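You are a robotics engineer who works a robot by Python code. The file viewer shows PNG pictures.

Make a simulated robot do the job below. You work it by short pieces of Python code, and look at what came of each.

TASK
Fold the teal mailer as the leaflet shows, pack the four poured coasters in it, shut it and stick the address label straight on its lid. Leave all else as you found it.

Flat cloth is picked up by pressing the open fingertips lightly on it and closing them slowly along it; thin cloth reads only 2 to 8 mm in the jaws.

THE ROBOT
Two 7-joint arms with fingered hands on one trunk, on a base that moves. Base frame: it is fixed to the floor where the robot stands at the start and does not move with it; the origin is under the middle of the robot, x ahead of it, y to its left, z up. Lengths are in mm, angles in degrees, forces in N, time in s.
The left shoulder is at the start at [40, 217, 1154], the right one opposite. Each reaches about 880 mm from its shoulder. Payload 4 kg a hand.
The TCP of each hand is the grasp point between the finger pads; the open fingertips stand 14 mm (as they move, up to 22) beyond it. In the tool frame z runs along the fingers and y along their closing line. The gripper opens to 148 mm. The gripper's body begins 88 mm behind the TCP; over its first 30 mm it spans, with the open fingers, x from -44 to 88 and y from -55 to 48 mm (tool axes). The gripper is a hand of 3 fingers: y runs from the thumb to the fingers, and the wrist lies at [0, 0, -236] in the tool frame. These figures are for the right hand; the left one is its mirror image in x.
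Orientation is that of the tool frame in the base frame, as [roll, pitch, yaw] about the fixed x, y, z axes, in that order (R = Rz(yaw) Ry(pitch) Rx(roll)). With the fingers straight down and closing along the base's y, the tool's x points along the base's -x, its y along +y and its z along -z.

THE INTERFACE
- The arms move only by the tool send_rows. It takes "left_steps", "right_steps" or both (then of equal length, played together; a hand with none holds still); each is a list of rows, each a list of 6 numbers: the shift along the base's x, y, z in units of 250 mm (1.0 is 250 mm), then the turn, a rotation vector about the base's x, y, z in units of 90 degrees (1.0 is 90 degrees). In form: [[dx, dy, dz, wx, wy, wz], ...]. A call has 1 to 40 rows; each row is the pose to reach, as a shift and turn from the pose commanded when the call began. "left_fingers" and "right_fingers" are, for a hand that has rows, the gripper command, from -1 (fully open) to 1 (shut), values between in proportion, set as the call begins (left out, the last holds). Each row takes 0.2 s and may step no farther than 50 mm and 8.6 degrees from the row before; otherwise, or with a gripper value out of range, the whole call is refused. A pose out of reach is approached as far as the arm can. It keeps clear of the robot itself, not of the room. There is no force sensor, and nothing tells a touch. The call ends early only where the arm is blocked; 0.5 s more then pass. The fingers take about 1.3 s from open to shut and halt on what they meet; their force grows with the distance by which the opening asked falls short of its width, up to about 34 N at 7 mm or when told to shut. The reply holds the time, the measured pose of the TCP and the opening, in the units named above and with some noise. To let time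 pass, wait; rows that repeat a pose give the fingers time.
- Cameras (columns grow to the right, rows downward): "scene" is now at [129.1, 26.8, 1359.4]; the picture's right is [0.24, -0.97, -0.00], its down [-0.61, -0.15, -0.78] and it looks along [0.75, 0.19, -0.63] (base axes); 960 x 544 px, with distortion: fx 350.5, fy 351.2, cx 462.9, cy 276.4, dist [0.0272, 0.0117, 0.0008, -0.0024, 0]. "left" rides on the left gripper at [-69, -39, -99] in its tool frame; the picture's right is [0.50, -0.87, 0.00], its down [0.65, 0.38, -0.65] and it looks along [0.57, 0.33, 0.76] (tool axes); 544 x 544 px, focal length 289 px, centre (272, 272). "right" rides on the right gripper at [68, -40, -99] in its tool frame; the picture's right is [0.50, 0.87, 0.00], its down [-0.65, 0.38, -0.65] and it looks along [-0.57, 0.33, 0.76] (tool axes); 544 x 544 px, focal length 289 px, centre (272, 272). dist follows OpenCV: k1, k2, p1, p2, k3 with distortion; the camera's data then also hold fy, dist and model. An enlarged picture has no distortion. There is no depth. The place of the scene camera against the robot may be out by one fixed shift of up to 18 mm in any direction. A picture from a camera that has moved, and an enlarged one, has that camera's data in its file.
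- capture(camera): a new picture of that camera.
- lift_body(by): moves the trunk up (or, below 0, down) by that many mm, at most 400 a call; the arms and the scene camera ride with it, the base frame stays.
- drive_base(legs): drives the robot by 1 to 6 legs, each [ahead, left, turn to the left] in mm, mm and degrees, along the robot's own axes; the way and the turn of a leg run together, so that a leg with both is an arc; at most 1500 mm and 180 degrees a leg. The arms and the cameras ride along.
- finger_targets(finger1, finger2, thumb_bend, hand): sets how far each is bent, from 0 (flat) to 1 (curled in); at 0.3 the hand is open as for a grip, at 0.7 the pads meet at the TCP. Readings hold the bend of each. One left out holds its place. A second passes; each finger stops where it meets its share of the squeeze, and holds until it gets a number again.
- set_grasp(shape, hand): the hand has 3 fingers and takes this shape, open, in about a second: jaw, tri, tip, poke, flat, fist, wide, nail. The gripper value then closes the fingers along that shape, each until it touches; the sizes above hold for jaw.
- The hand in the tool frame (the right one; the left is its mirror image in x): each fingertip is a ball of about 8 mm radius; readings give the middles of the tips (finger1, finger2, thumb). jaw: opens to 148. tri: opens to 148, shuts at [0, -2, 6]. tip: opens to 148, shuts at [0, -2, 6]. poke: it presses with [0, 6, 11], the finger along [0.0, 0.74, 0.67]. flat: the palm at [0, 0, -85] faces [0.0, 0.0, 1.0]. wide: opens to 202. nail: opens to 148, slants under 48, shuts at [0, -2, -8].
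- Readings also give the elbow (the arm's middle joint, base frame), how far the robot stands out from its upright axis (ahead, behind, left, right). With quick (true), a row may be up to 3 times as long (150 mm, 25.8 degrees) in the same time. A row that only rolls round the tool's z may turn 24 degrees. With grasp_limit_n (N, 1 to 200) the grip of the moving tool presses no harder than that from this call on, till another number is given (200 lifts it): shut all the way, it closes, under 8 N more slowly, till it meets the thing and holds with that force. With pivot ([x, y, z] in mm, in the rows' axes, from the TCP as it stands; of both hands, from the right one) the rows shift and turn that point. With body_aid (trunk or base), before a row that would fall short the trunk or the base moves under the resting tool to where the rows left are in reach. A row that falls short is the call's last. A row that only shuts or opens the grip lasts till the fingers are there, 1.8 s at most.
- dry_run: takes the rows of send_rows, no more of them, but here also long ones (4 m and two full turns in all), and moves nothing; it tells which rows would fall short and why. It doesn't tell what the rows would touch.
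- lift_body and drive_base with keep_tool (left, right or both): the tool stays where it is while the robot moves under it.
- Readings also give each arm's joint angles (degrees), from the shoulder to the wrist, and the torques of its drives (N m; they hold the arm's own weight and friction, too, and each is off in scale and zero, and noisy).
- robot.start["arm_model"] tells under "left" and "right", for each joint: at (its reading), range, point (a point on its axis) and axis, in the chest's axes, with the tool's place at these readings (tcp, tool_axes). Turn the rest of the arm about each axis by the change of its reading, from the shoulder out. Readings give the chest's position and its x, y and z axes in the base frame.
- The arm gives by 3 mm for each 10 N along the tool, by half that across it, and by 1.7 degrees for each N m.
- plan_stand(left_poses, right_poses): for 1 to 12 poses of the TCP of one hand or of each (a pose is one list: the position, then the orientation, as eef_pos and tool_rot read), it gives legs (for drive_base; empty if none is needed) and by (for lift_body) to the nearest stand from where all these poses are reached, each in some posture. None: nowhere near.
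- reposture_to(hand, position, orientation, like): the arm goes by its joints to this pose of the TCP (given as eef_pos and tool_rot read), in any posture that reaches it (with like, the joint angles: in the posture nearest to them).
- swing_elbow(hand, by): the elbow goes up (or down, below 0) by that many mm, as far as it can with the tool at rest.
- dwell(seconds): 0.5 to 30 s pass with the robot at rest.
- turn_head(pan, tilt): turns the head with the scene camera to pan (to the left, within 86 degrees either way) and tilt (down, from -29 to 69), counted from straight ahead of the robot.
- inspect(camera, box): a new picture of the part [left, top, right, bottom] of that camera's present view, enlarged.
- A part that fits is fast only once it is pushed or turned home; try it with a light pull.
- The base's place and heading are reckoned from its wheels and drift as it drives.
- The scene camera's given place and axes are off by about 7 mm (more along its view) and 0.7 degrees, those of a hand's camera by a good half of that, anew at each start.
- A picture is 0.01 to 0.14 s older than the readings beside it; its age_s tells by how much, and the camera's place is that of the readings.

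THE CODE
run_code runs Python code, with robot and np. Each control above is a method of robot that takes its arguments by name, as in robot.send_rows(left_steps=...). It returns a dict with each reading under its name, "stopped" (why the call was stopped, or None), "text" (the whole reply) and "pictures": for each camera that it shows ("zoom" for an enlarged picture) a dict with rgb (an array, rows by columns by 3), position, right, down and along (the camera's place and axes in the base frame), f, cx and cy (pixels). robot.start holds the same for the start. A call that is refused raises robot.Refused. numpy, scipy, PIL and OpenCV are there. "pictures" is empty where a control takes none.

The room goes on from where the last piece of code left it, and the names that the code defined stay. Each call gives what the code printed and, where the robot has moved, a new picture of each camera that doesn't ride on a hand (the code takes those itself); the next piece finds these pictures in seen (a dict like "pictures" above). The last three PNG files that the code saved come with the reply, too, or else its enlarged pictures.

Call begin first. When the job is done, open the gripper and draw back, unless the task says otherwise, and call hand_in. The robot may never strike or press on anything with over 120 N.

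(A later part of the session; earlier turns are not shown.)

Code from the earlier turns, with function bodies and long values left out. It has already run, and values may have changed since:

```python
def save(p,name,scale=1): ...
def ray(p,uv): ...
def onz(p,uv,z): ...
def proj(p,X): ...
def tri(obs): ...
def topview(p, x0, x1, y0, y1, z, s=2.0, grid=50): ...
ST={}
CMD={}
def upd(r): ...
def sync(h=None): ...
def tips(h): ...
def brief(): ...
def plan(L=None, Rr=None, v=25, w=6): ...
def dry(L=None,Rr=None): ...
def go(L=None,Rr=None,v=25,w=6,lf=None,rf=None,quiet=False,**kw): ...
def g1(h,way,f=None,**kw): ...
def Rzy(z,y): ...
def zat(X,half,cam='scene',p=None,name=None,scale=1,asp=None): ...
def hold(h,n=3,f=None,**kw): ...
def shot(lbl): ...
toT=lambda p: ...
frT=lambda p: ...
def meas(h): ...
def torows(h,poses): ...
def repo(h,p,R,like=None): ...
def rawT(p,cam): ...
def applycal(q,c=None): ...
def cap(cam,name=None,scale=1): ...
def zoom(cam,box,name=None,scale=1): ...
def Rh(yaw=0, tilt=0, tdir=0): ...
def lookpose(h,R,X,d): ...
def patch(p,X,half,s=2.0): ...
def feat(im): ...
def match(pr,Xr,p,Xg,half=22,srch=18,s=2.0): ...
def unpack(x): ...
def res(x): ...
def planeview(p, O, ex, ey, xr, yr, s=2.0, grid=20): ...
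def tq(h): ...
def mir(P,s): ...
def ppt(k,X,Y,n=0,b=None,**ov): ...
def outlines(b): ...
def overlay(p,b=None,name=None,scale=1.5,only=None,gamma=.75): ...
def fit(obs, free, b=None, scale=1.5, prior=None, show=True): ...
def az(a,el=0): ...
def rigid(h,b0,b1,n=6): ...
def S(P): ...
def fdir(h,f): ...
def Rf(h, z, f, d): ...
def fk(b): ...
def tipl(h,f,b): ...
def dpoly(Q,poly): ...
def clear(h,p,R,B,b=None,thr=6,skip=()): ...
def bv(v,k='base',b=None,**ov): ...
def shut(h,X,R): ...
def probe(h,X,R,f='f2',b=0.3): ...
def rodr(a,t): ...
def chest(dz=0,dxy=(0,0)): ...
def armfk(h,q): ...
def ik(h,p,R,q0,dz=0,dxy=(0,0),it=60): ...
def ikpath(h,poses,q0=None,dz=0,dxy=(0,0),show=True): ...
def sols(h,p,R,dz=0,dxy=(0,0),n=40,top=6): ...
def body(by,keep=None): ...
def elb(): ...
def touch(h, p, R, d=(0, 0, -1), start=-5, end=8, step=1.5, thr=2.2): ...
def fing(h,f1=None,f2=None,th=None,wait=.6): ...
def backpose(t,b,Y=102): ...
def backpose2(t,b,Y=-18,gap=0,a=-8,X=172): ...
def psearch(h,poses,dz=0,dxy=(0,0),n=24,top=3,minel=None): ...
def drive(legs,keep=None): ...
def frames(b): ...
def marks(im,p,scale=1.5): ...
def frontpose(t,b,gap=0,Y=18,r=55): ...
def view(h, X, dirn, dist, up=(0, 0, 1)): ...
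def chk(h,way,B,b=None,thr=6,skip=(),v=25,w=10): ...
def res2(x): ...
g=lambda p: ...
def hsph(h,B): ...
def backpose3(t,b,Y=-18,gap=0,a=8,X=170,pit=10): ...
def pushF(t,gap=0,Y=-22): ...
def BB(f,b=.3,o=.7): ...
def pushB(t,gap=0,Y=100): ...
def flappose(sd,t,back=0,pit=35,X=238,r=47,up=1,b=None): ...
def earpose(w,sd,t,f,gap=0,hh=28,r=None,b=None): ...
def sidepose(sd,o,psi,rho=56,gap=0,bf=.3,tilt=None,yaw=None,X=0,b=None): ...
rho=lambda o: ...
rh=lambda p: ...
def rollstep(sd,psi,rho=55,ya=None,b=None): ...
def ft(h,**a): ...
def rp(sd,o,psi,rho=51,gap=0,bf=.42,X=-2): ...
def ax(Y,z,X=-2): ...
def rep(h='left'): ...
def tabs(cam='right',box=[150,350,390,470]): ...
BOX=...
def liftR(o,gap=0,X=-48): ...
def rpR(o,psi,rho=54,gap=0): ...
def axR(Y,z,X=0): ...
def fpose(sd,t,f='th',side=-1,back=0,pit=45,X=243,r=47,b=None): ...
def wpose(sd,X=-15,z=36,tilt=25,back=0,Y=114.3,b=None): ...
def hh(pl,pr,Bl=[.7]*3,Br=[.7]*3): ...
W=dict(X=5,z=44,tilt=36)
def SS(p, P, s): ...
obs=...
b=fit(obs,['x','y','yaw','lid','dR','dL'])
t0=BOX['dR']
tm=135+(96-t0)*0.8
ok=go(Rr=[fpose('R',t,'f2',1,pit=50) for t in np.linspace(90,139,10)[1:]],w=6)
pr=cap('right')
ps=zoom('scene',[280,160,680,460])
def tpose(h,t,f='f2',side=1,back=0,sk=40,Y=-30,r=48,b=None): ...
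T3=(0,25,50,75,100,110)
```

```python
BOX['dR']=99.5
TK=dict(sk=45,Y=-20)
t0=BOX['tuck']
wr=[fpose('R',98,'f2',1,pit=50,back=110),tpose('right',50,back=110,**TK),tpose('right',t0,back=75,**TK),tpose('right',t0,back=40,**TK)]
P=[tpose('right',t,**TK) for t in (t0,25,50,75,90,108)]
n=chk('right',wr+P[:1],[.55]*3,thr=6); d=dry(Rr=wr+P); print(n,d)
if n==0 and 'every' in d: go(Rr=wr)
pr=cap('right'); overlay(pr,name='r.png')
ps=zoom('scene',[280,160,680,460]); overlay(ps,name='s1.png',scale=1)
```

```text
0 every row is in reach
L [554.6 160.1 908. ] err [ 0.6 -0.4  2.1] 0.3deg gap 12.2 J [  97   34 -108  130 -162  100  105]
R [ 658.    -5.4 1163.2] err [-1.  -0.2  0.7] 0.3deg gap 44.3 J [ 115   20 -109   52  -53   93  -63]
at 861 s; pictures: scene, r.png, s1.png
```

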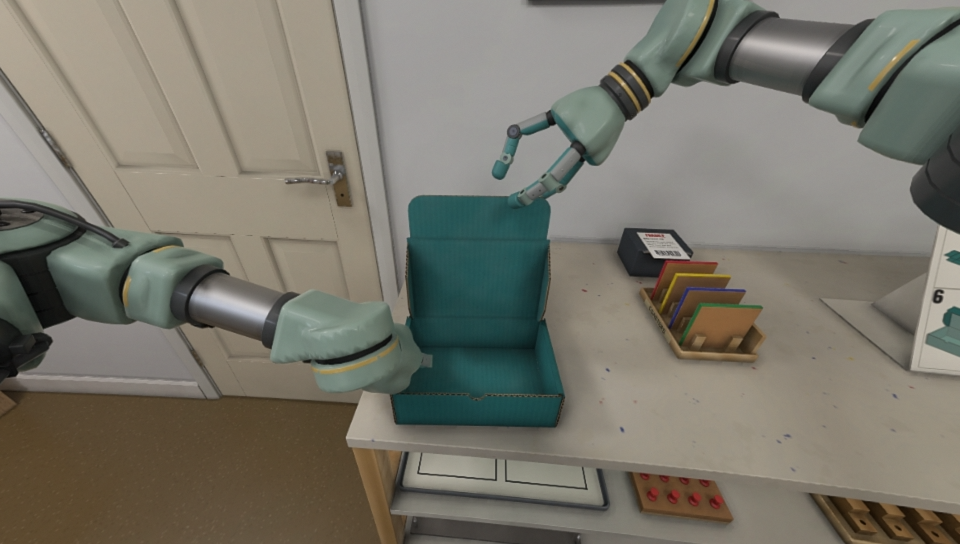

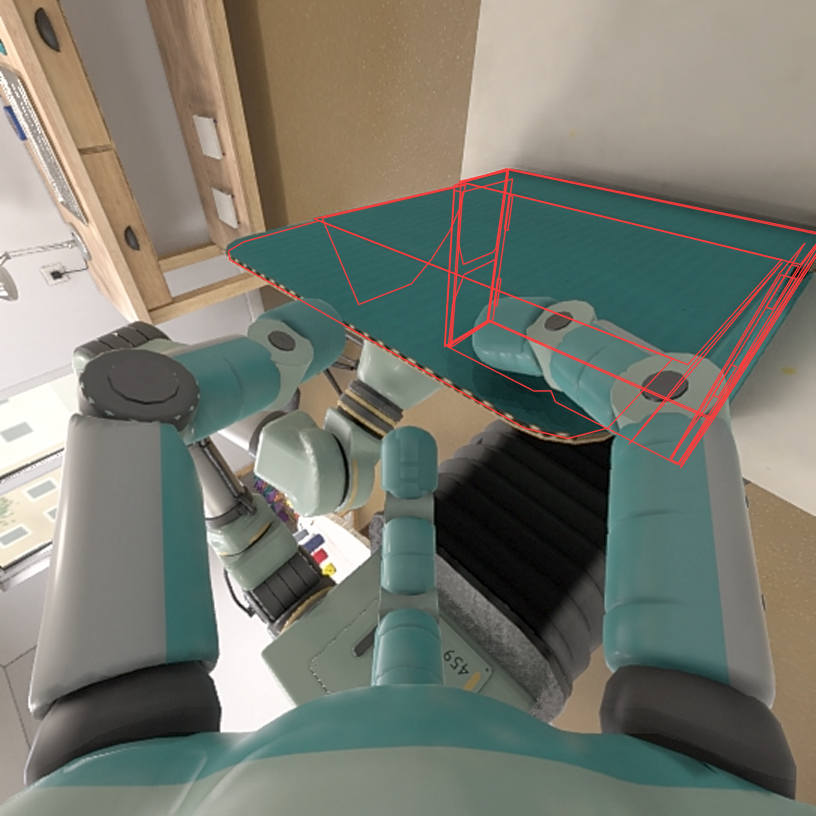

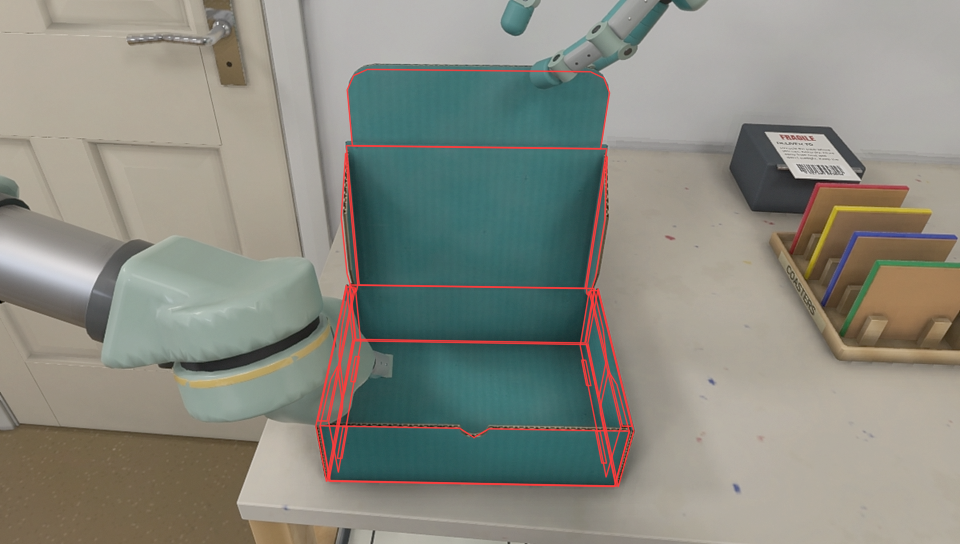

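```python
go(Rr=[tpose('right',t0,**TK)],v=12)
hold('right',6,f=1,grasp_limit_n=200); brief()
go(Rr=[tpose('right',t,**TK) for t in np.linspace(t0,80,14)[1:]],w=6)
BOX['tuck']=80
pr=cap('right'); overlay(pr,name='r.png')
pl=cap('left'); overlay(pl,name='l.png')
ps=zoom('scene',[280,160,680,460]); overlay(ps,name='s1.png',scale=1)
```

```text
L [554.7 160.2 908. ] err [ 0.7 -0.3  2.1] 0.3deg gap 12.3 J [  97   33 -108  130 -162  100  105]
R [ 657.1   23.1 1135.3] err [0.3 0.1 1.1] 0.3deg gap 44.3 J [ 113   19 -109   56  -50   85  -59]
L [554.8 160.2 908. ] err [ 0.8 -0.2  2.1] 0.3deg gap 12.2 J [  97   33 -108  130 -162  100  105]
R [ 655.7   24.2 1134.1] err [-1.1  1.2 -0.1] 0.4deg gap 0.8 J [ 113   18 -109   56  -50   85  -59]
L [554.4 160.  907.9] err [ 0.4 -0.4  2. ] 0.4deg gap 12.2 J [  97   33 -108  130 -162  100  105]
R [ 601.5   21.9 1099.8] err [-2.6  2.   2. ] 0.5deg gap 1.4 J [ 128   28 -145  125  -24  -50  -65]
at 869 s; pictures: scene, r.png, l.png, s1.png
```

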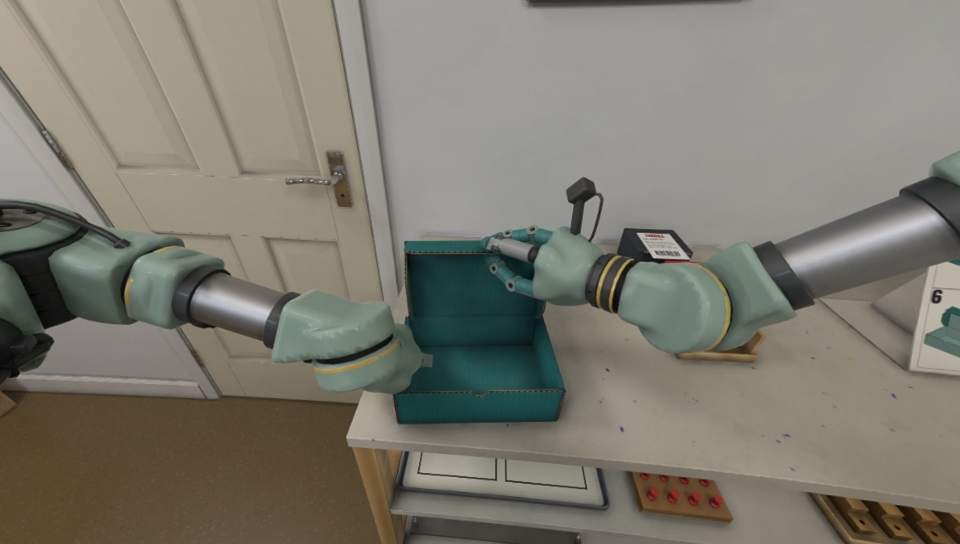

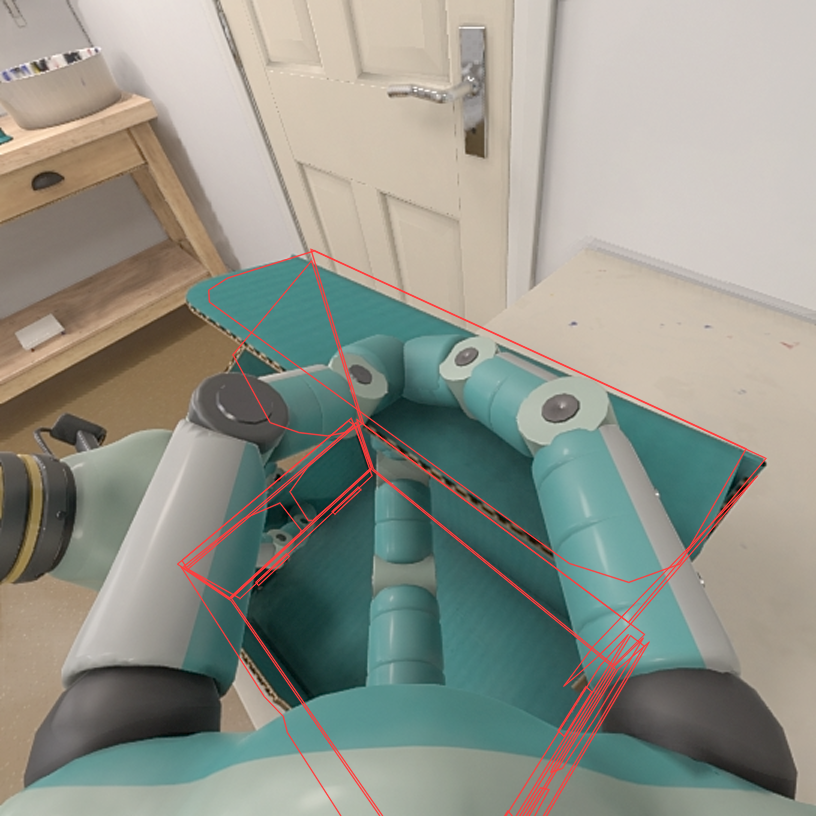

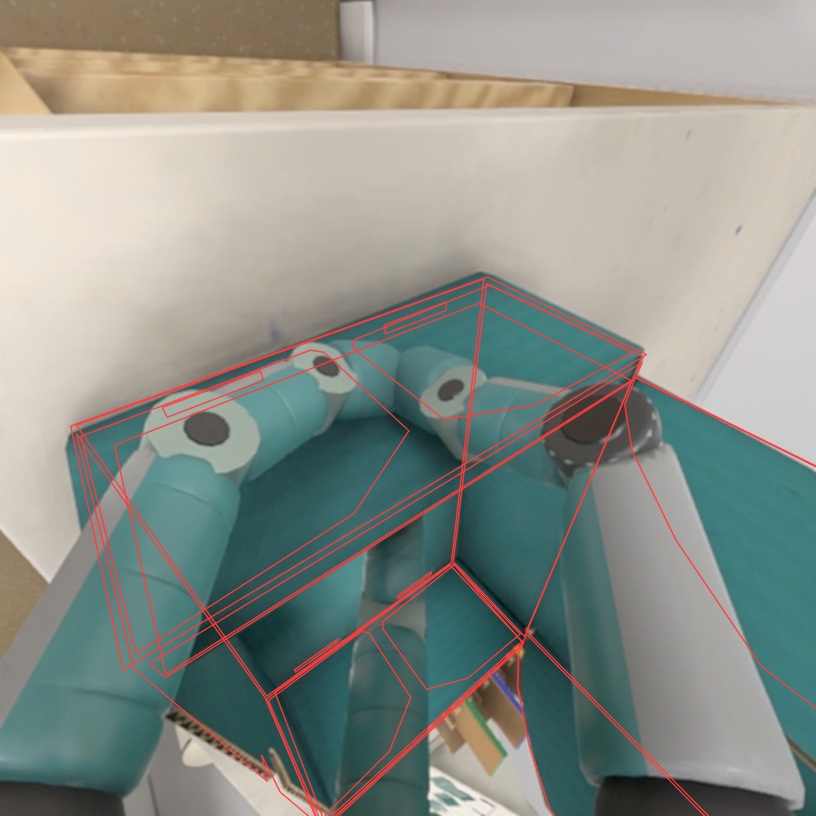

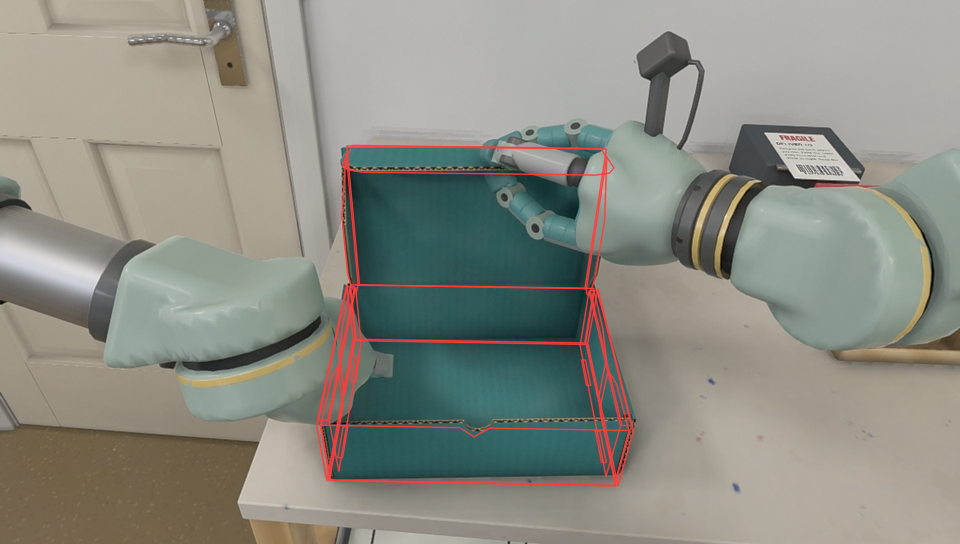

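```python
P=[tpose('right',t,**TK) for t in np.linspace(80,110,7)[1:]]
d=dry(Rr=P); print(d)
print(clear('right',*P[-1],[.7]*3,dict(BOX,tuck=110),thr=12))
if 'every' in d:
    go(Rr=P,w=5); hold('right',2)
    pr=cap('right'); overlay(pr,dict(BOX,tuck=104),name='r0.png')
    go(Rr=[tpose('right',t,**TK) for t in np.linspace(110,76,7)[1:]],w=6)
    hold('right',5,f=0.4)
    go(Rr=[tpose('right',74,back=70,**TK)])
    BOX['tuck']=72
pr=cap('right'); overlay(pr,name='r.png')
ps=zoom('scene',[280,160,680,460]); overlay(ps,name='s1.png',scale=1)
```

```text
every row is in reach
tuck/f1p:10 tuck/f1m:4 tuck/f1d:-1 tuck/f1T:-3 tuck/f2d:2 tuck/f2T:-2 tuck/thm:9 tuck/thd:-1 tuck/thT:-3
L [555.1 159.8 907.8] err [ 1.1 -0.7  1.9] 0.4deg gap 12.2 J [  96   33 -109  129 -163  100  106]
R [ 601.6   20.7 1072.9] err [-1.9  0.8  1.5] 0.3deg gap 1.4 J [  97   37 -126  120  -42  -63  -92]
L [555.1 159.8 907.8] err [ 1.1 -0.7  1.9] 0.4deg gap 12.2 J [  96   33 -109  130 -163  100  106]
R [ 604.9   20.6 1101.4] err [-0.4  0.6  0.3] 0.3deg gap 1.4 J [ 119   37 -129  124  -11  -36  -90]
L [555.5 159.6 907.3] err [ 1.5 -0.8  1.4] 0.2deg gap 12.2 J [  96   33 -109  130 -163  100  105]
R [ 561.9  -32.  1120.1] err [-0.3  0.2  1.2] 0.2deg gap 45.1 J [ 128   47 -134  133  -10  -30  -93]
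at 877 s; pictures: scene, r0.png, r.png, s1.png
```

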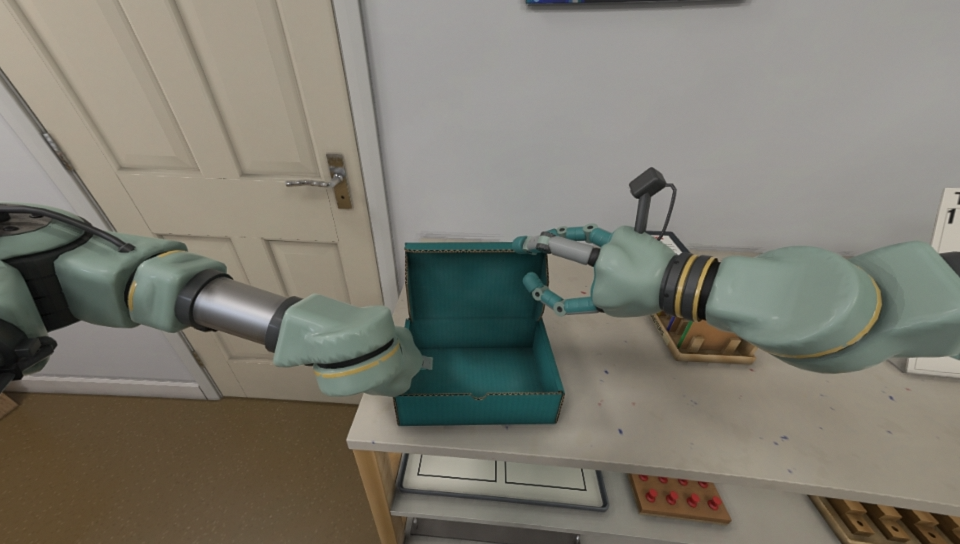

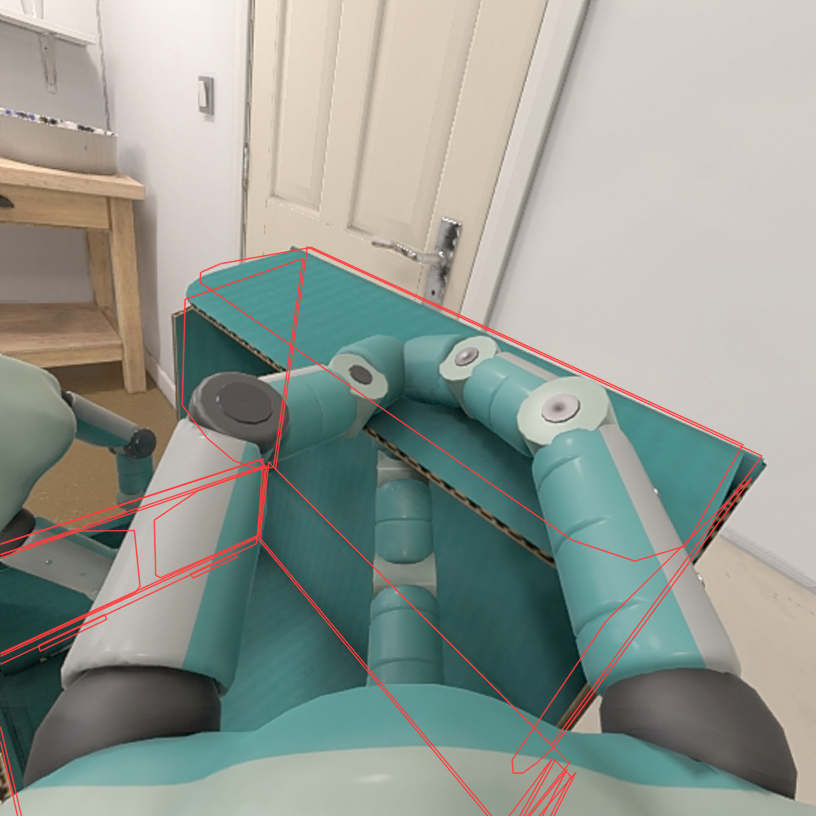

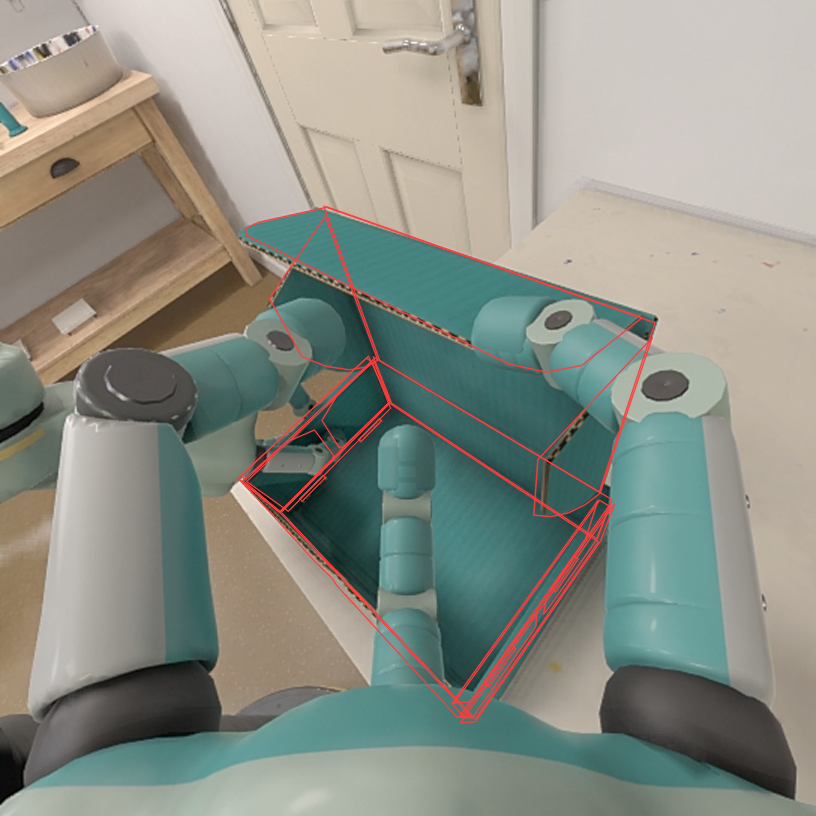

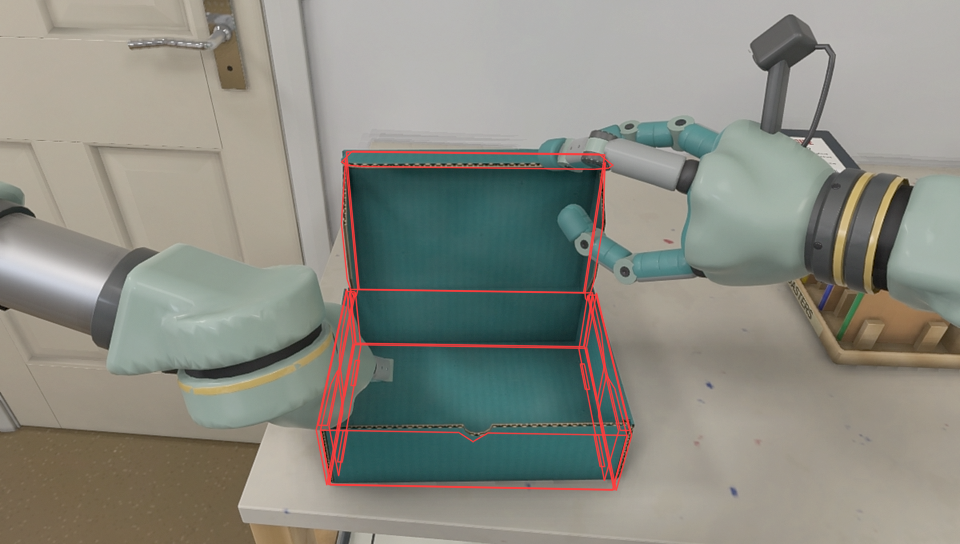

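```python
BOX['tuck']=71
hold('left',5,f=0.4)
way=[wpose('L',back=60,**W),wpose('L',back=130,**W)]
print(chk('left',way,[.55]*3,thr=3),dry(L=way))
p,R=CMD['right']
go(L=way,Rr=[(p+[-10,-60,20],R)])
print({k:v for k,v in ST.items() if 'stand' in k or 'out' in k or 'head' in k})
print(list(ST.keys()))
p,R=view('right',[740,-385,920],az(20,-55)*[1,-1,1],260,up=(1,0,0)); print(p,R.apply([0,0,1]))
o=sols('right',p,R)
```

```text
0 every row is in reach
Traceback (most recent call last):
  File "code133", line 6, in <module>
    go(L=way,Rr=[(p+[-10,-60,20],R)])
    ~~^^^^^^^^^^^^^^^^^^^^^^^^^^^^^^^
  File "code8", line 41, in go
    out=plan(L,Rr,v,w); n=len(next(iter(out.values()))); ok=True
  File "code8", line 24, in plan
    p,R=way[h][i]; p=cur[h][0] if p is None else np.array(p,float); R=cur[h][1] if R is None else R
        ~~~~~~^^^
IndexError: list index out of range
at 879 s; pictures: scene
```

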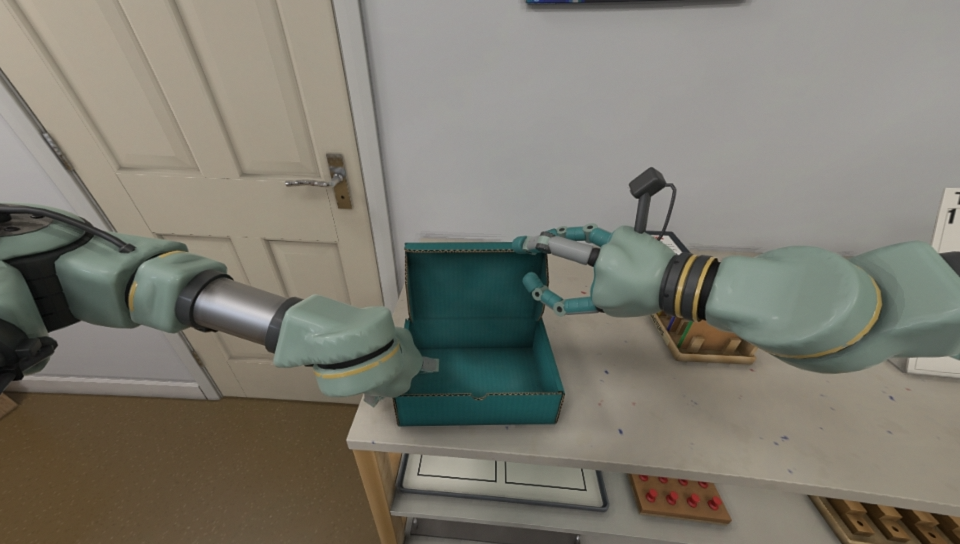

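```python
go(L=way)
p,R=CMD['right']
go(Rr=[(p+[-10,-70,20],R)])
print({k:v for k,v in ST.items() if k not in('pictures','text') and 'joint' not in k and 'torq' not in k})
ps0=cap('scene'); pz=zoom('scene',[600,210,800,380],'s1.png')
```

```text
L [ 480.5  151.1 1016.9] err [-2.3 -1.  -0.1] 0.3deg gap 44.3 J [ 110   32  -98  143 -148  114  107]
R [ 561.7  -31.8 1120.2] err [-0.4  0.4  1.3] 0.2deg gap 45.1 J [ 128   47 -134  133  -10  -30  -93]
L [ 480.7  150.8 1016.8] err [-2.1 -1.3 -0.2] 0.3deg gap 44.3 J [ 110   32  -98  143 -148  114  107]
R [ 551.9 -104.  1140.1] err [-0.2 -1.8  1.2] 0.2deg gap 45.1 J [ 136   60 -140  132  -16  -13  -99]
{'stopped': None, 'time_s': 882.4, 'left_eef_pos': [393.1, 315.1, 1016.8], 'left_tool_rot': [-147.6, -17.0, -40.5], 'left_finger_gap': 44.3, 'left_shape': 'jaw', 'left_bend': [0.58, 0.58, 0.58], 'left_fingertips': [[-25.8, 14.9, 6.6], [26.4, 14.6, 6.0], [1.2, -30.4, 5.7]], 'left_elbow': [223.9, 528.6, 1258.5], 'right_eef_pos': [552.0, 103.6, 1140.1], 'right_tool_rot': [-108.8, -44.6, -5.1], 'right_finger_gap': 45.1, 'right_shape': 'jaw', 'right_bend': [0.58, 0.58, 0.57], 'right_fingertips': [[25.6, 14.8, 5.8], [-25.7, 15.7, 5.7], [0.5, -30.3, 5.7]], 'right_elbow': [404.7, -369.8, 1281.9], 'trunk travel left (down, up)': [-322.0, 183.0], 'robot x, y, heading': [36.4, 41.0, 21.1], 'stands out': [545.0, 276.0, 450.0, 600.0], 'chest position': [39.5, 46.1, 1151.3], 'chest axes': [[0.9329, 0.36, -0.0037], [-0.36, 0.9329, 0.0008], [0.0038, 0.0006, 1.0]], 'head pan, tilt': [5.0, 36.1], 'taken': '', 'left hand out of reach, approached as far as the arm can': 'row 1', 'right hand out of reach, approached as far as the arm can': 'row 1 (row 1: joint 5, 7 at its end (1 is at the shoulder); short by 12.0 mm and 1.0 degrees)'}
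at 882 s; pictures: scene, s1.png
```

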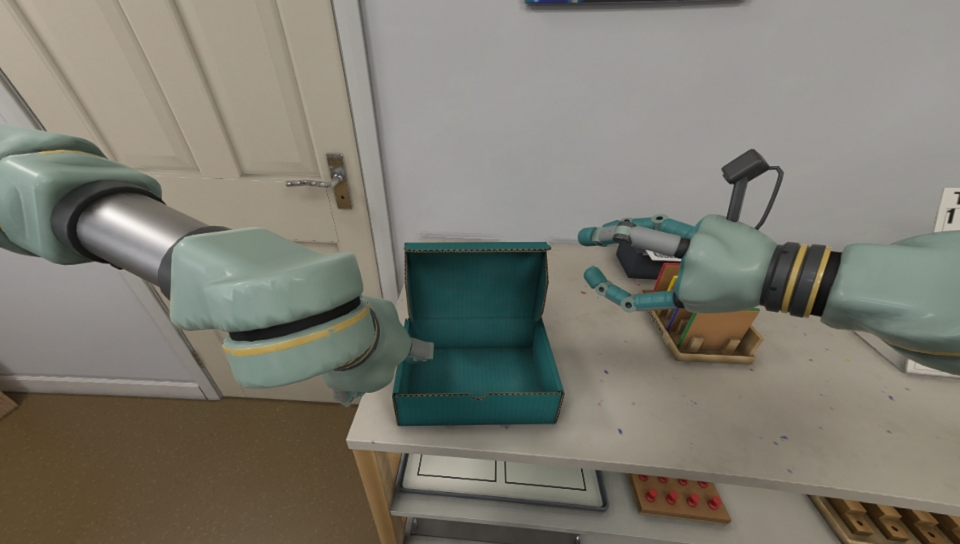

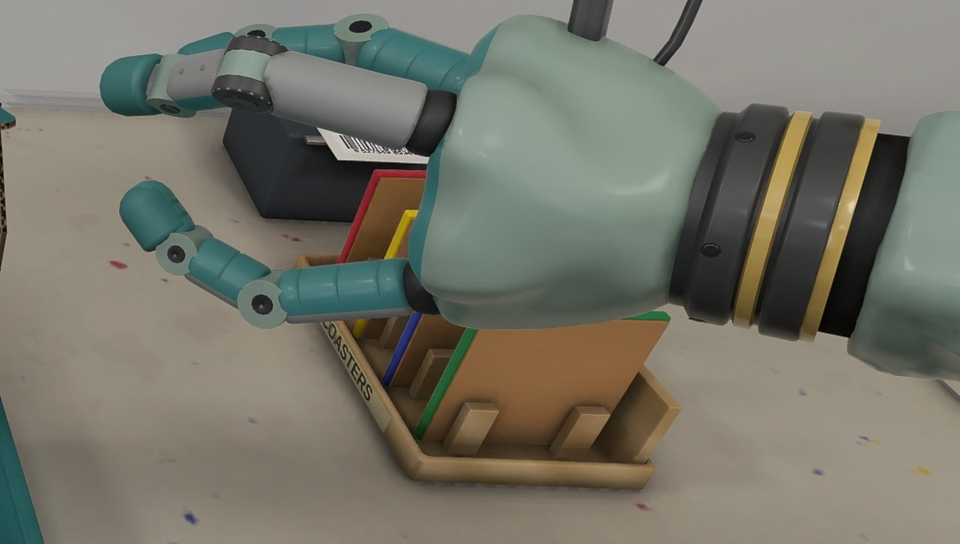

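```python
ps=zoom('scene',[280,160,680,460]); overlay(ps,name='s1.png',scale=1)
pl=cap('left'); overlay(pl,name='l.png')
for bb in (.3,.35,.4,.45,.5,.55,.6,.7): print(bb,np.round(fk(bb),1).tolist())
from scipy.optimize import brentq
def bend(r): return brentq(lambda b:fk(b)[2][0]-r,.25,.75)
for lid in (-1,-12,-22):
  for X in (-20,-12,-5):
    R=Rf('left',[0,0,-1],'f2',bv([1,0,0]))
    p=ppt('base',X,0,1.4+8+6)
    print(lid,X,clear('left',p,R,[bend(72),bend(52),bend(72)],dict(BOX,lid=lid),thr=20,skip=('base','table')))
```

```text
0.3 [[66.0, -42.0], [80.0, -10.0], [82.0, 6.0]]
0.35 [[63.8, -41.0], [73.0, -9.8], [72.6, 6.0]]
0.4 [[61.5, -40.0], [66.0, -9.5], [63.2, 6.0]]
0.45 [[59.2, -39.0], [59.0, -9.2], [53.9, 6.0]]
0.5 [[57.0, -38.0], [52.0, -9.0], [44.5, 6.0]]
0.55 [[52.7, -37.5], [43.7, -8.8], [35.1, 6.0]]
0.6 [[48.5, -37.0], [35.5, -8.5], [25.8, 6.0]]
0.7 [[40.0, -36.0], [19.0, -8.0], [7.0, 6.0]]
-1 -20 base/f1d:9 base/f1T:3 base/f2d:9 base/f2T:3 base/thd:9 base/thT:3 F/f1p:16 F/f1m:12 F/f1d:12 F/f1T:13 F/thp:16 F/thm:12 F/thd:12 F/thT:13 tuck/wrist:1 table/f1d:12 table/f1T:6 table/f2d:11 table/f2T:6 table/thd:12 table/thT:6
-1 -12 base/f1d:9 base/f1T:3 base/f2d:9 base/f2T:3 base/thd:9 base/thT:3 F/f1d:20 F/thd:20 tuck/wrist:-7 table/f1d:12 table/f1T:6 table/f2d:11 table/f2T:6 table/thd:12 table/thT:6
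-1 -5 base/f1d:9 base/f1T:3 base/f2d:9 base/f2T:3 base/thd:9 base/thT:3 B/f2p:19 B/f2m:13 B/f2d:17 lid/f2m:20 tuck/wrist:-13 table/f1d:12 table/f1T:6 table/f2d:11 table/f2T:6 table/thd:12 table/thT:6
-12 -20 base/f1d:9 base/f1T:3 base/f2d:9 base/f2T:3 base/thd:9 base/thT:3 F/f1p:16 F/f1m:12 F/f1d:12 F/f1T:13 F/thp:16 F/thm:12 F/thd:12 F/thT:13 table/f1d:12 table/f1T:6 table/f2d:11 table/f2T:6 table/thd:12 table/thT:6
-12 -12 base/f1d:9 base/f1T:3 base/f2d:9 base/f2T:3 base/thd:9 base/thT:3 F/f1d:20 F/thd:20 table/f1d:12 table/f1T:6 table/f2d:11 table/f2T:6 table/thd:12 table/thT:6
-12 -5 base/f1d:9 base/f1T:3 base/f2d:9 base/f2T:3 base/thd:9 base/thT:3 B/f2p:19 B/f2m:13 B/f2d:17 lid/f2m:20 tuck/wrist:20 table/f1d:12 table/f1T:6 table/f2d:11 table/f2T:6 table/thd:12 table/thT:6
-22 -20 base/f1d:9 base/f1T:3 base/f2d:9 base/f2T:3 base/thd:9 base/thT:3 F/f1p:16 F/f1m:12 F/f1d:12 F/f1T:13 F/thp:16 F/thm:12 F/thd:12 F/thT:13 table/f1d:12 table/f1T:6 table/f2d:11 table/f2T:6 table/thd:12 table/thT:6
-22 -12 base/f1d:9 base/f1T:3 base/f2d:9 base/f2T:3 base/thd:9 base/thT:3 F/f1d:20 F/thd:20 table/f1d:12 table/f1T:6 table/f2d:11 table/f2T:6 table/thd:12 table/thT:6
-22 -5 base/f1d:9 base/f1T:3 base/f2d:9 base/f2T:3 base/thd:9 base/thT:3 B/f2p:19 B/f2m:13 B/f2d:17 lid/f2m:20 table/f1d:12 table/f1T:6 table/f2d:11 table/f2T:6 table/thd:12 table/thT:6
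at 882 s; pictures: s1.png, l.png
```

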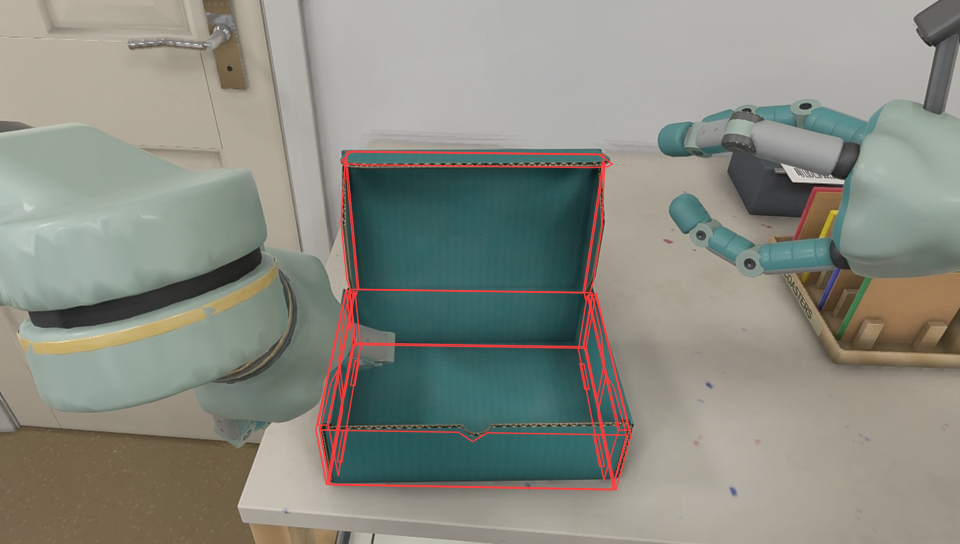

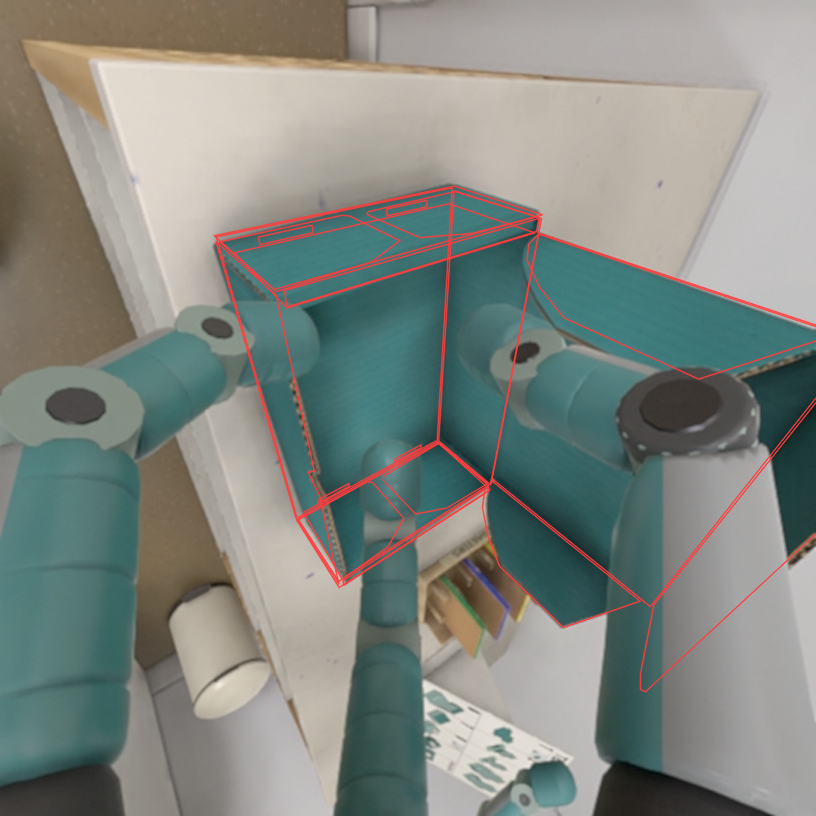

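```python
obs=SS(ps,[('F',-149.4,-115.8,633,424),('F',-138.4,0,477,432),('F',-149.4,115.8,323,427),('lid',296.4,107.3,343,150),('F',-76.7,-115.8,617,481),('F',-76.7,115.8,329,483)],1)+SS(pl,[('oL',-77.7,117.9,215,243),('oL',77.7,117.9,452,184),('B',148.4,115.8,541,217),('F',-149.4,-115.8,343,579),('dR',267.8,-170.5,563,627),('B',148.4,-115.8,490,487)],1.5)
b=fit(obs,['x','y','yaw','lid','dR']); b['dR']=BOX['dR']; BOX.update(b)
way=[wpose('L',back=60,**W),wpose('L',**W)]
print(chk('left',way,[.55]*3,thr=4),dry(L=way))
TK2=dict(sk=30,Y=-25)
wr=[tpose('right',71,back=60,**TK),tpose('right',71,**TK)]
P=[tpose('right',71,b=dict(BOX,lid=l),**TK) for l in (-10,-20,-30,-40,-48)]
print(chk('right',wr,[.55]*3,thr=4),dry(Rr=wr+P))
```

```text
{'x': 568.4, 'y': 39.2, 'yaw': 5.0, 'lid': -0.2, 'dR': 92.3} res [7 7 4 3 4 8 2 3 1 4 1 9]
0 every row is in reach
0 every row is in reach
at 882 s; pictures: scene
```

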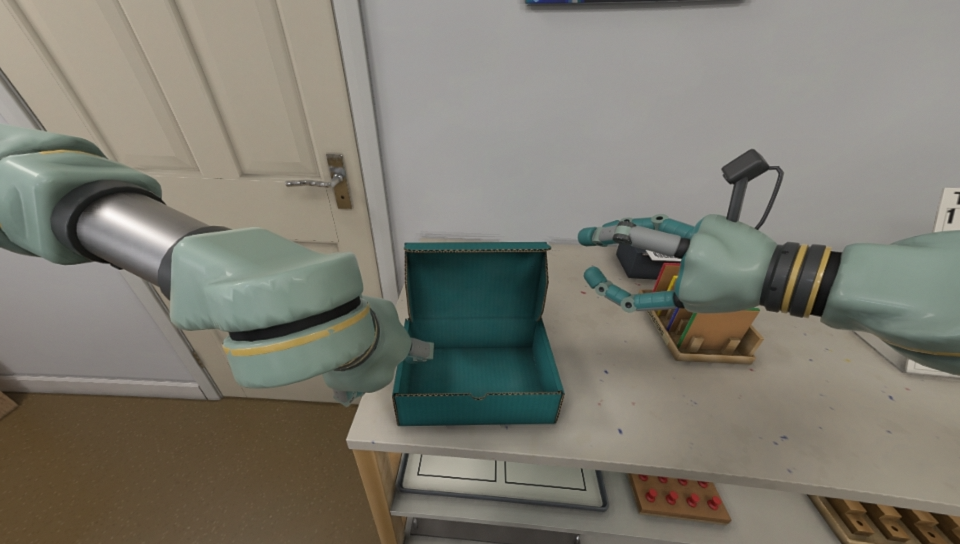

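```python
go(L=way,Rr=wr,v=15)
go(L=[(None,None)]*6,Rr=[(None,None)]*6,lf=1,rf=1,grasp_limit_n=200)
p,R=CMD['left']; go(L=[(p+[0,0,-6],R)],v=3)
go(Rr=[tpose('right',71,b=dict(BOX,lid=l),**TK) for l in np.linspace(0,-36,10)[1:]],w=4)
ps=zoom('scene',[280,160,680,460]); overlay(ps,dict(BOX,lid=-36),name='s0.png',scale=1)
go(Rr=[tpose('right',71,b=dict(BOX,lid=l),**TK) for l in np.linspace(-36,-22,4)[1:]],w=4)
hold('right',5,f=0.3)
BOX['lid']=-20
pr=cap('right'); overlay(pr,name='r.png')
ps=zoom('scene',[280,160,680,460]); overlay(ps,name='s1.png',scale=1)
```

```text
L [559.6 157.8 912.2] err [-0.1  2.6  0.3] 0.5deg gap 44.3 J [  96   32 -108  128 -162  102  105]
R [ 610.3   18.5 1104. ] err [ 0.6 -1.4 -0.8] 0.1deg gap 45.1 J [ 121   37 -128  121  -10  -26  -90]
L [559.9 157.6 912. ] err [0.2 2.4 0.1] 0.4deg gap 1.5 J [  96   32 -108  128 -162  102  105]
R [ 610.4   18.3 1103.9] err [ 0.7 -1.6 -0.9] 0.2deg gap 3.8 J [ 121   37 -129  121  -10  -26  -90]
L [559.6 155.5 910. ] err [-0.1  0.4  4.1] 0.3deg gap 1.8 J [  96   32 -108  128 -162  102  106]
R [ 610.    18.5 1104. ] err [ 0.3 -1.4 -0.8] 0.2deg gap 3.8 J [ 121   37 -129  121  -10  -26  -90]
L [560.7 154.2 910.6] err [ 1.  -1.   4.7] 0.4deg gap 1.8 J [  96   32 -108  128 -163  102  106]
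R [ 715.3   31.8 1096.6] err [-0.5  2.7  0.3] 0.3deg gap 4.6 J [ 120   18 -134   72  -10   38  -87]
L [560.8 154.  910.5] err [ 1.1 -1.2  4.6] 0.4deg gap 1.8 J [  96   32 -108  128 -163  102  106]
R [ 674.5   26.  1108.1] err [-0.6  0.3  0.5] 0.2deg gap 4.6 J [ 124   27 -131   95  -10   11  -86]
at 896 s; pictures: scene, s0.png, r.png, s1.png
```

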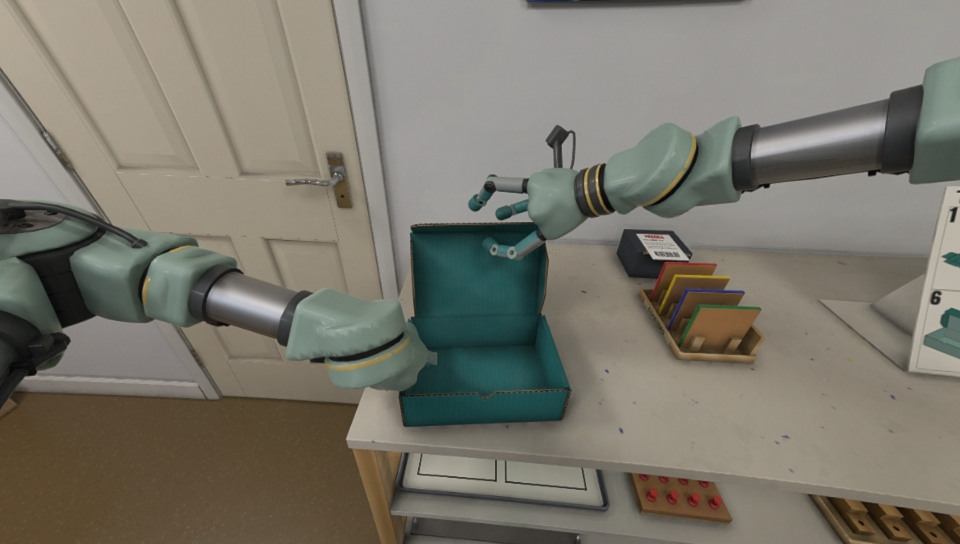

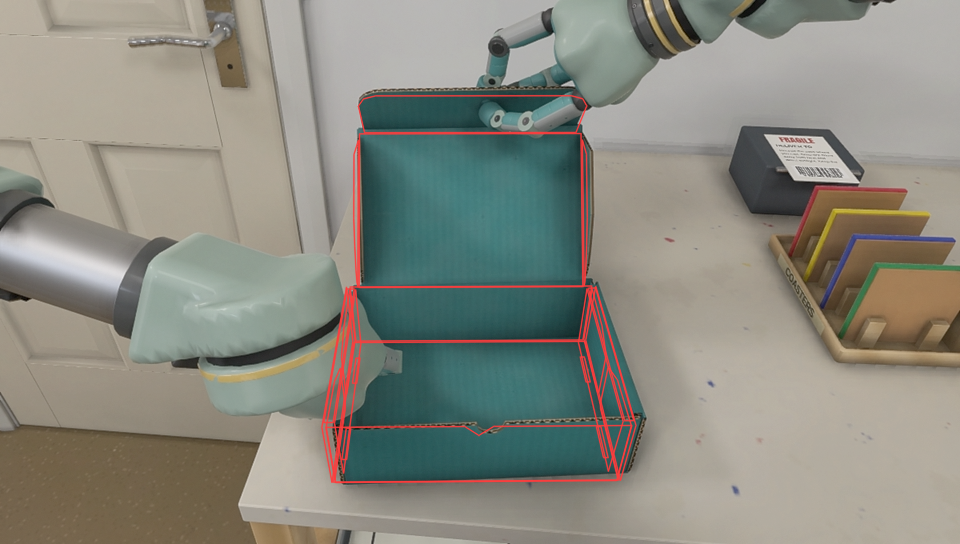

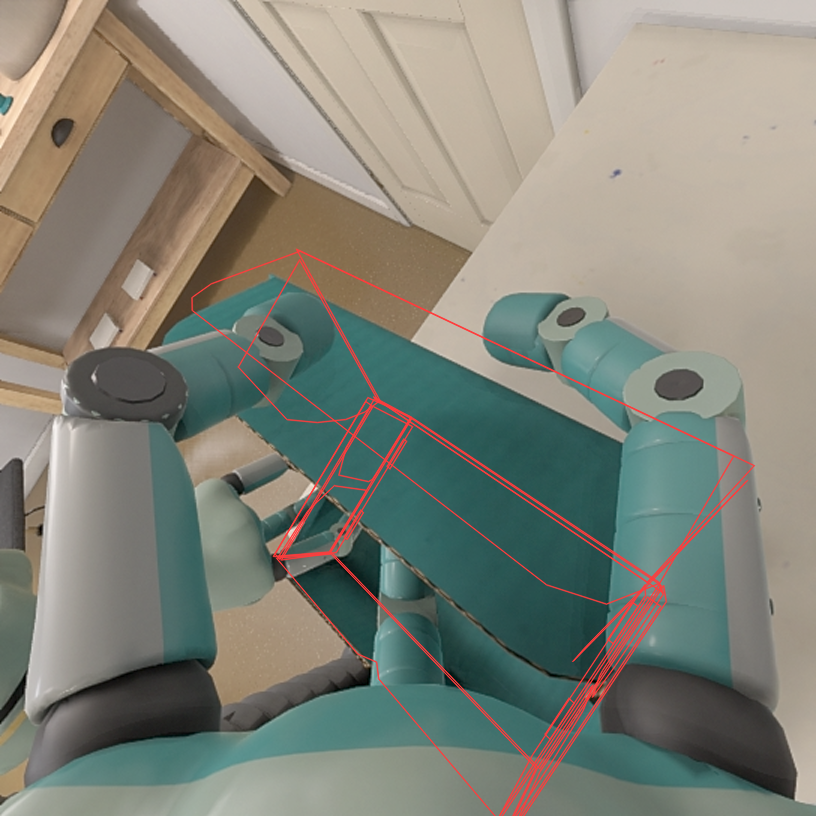

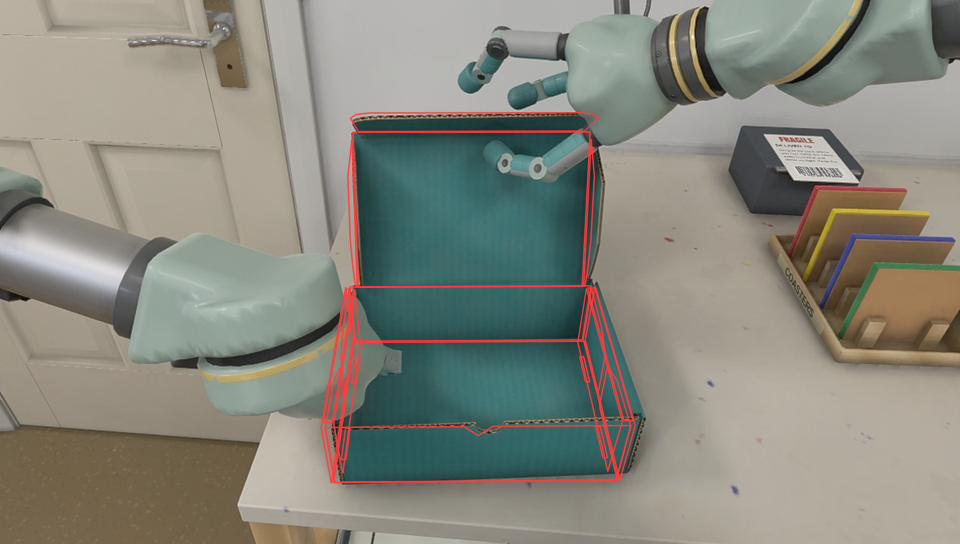

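```python
bb=dict(BOX,lid=-12)
go(Rr=[tpose('right',71,b=bb,**TK),tpose('right',71,b=bb,back=80,**TK)],v=15)
hold('left',5,f=0.4)
p,R=CMD['left']; z=R.apply([0,0,1.])
go(L=[(p-z*60,R),(p-z*125+[0,20,0],R)])
BOX['lid']=-12
pr=cap('right'); overlay(pr,name='r.png')
pl=cap('left'); overlay(pl,name='l.png')
ps=zoom('scene',[280,160,680,460]); overlay(ps,name='s1.png',scale=1)
```

```text
L [560.7 153.9 910.5] err [ 1.  -1.3  4.6] 0.5deg gap 1.8 J [  96   32 -108  128 -163  102  106]
R [ 604.3  -36.9 1140.5] err [1.5 0.6 0.1] 0.3deg gap 51.6 J [ 135   42 -136  117  -12   -2  -87]
L [ 486.8  169.4 1007. ] err [0.3 0.7 0. ] 0.4deg gap 46.5 J [ 110   35 -101  143 -150  112  107]
R [ 604.5  -36.6 1140.6] err [1.7 0.9 0.2] 0.3deg gap 51.6 J [ 134   42 -136  117  -12   -2  -87]
at 902 s; pictures: scene, r.png, l.png, s1.png
```

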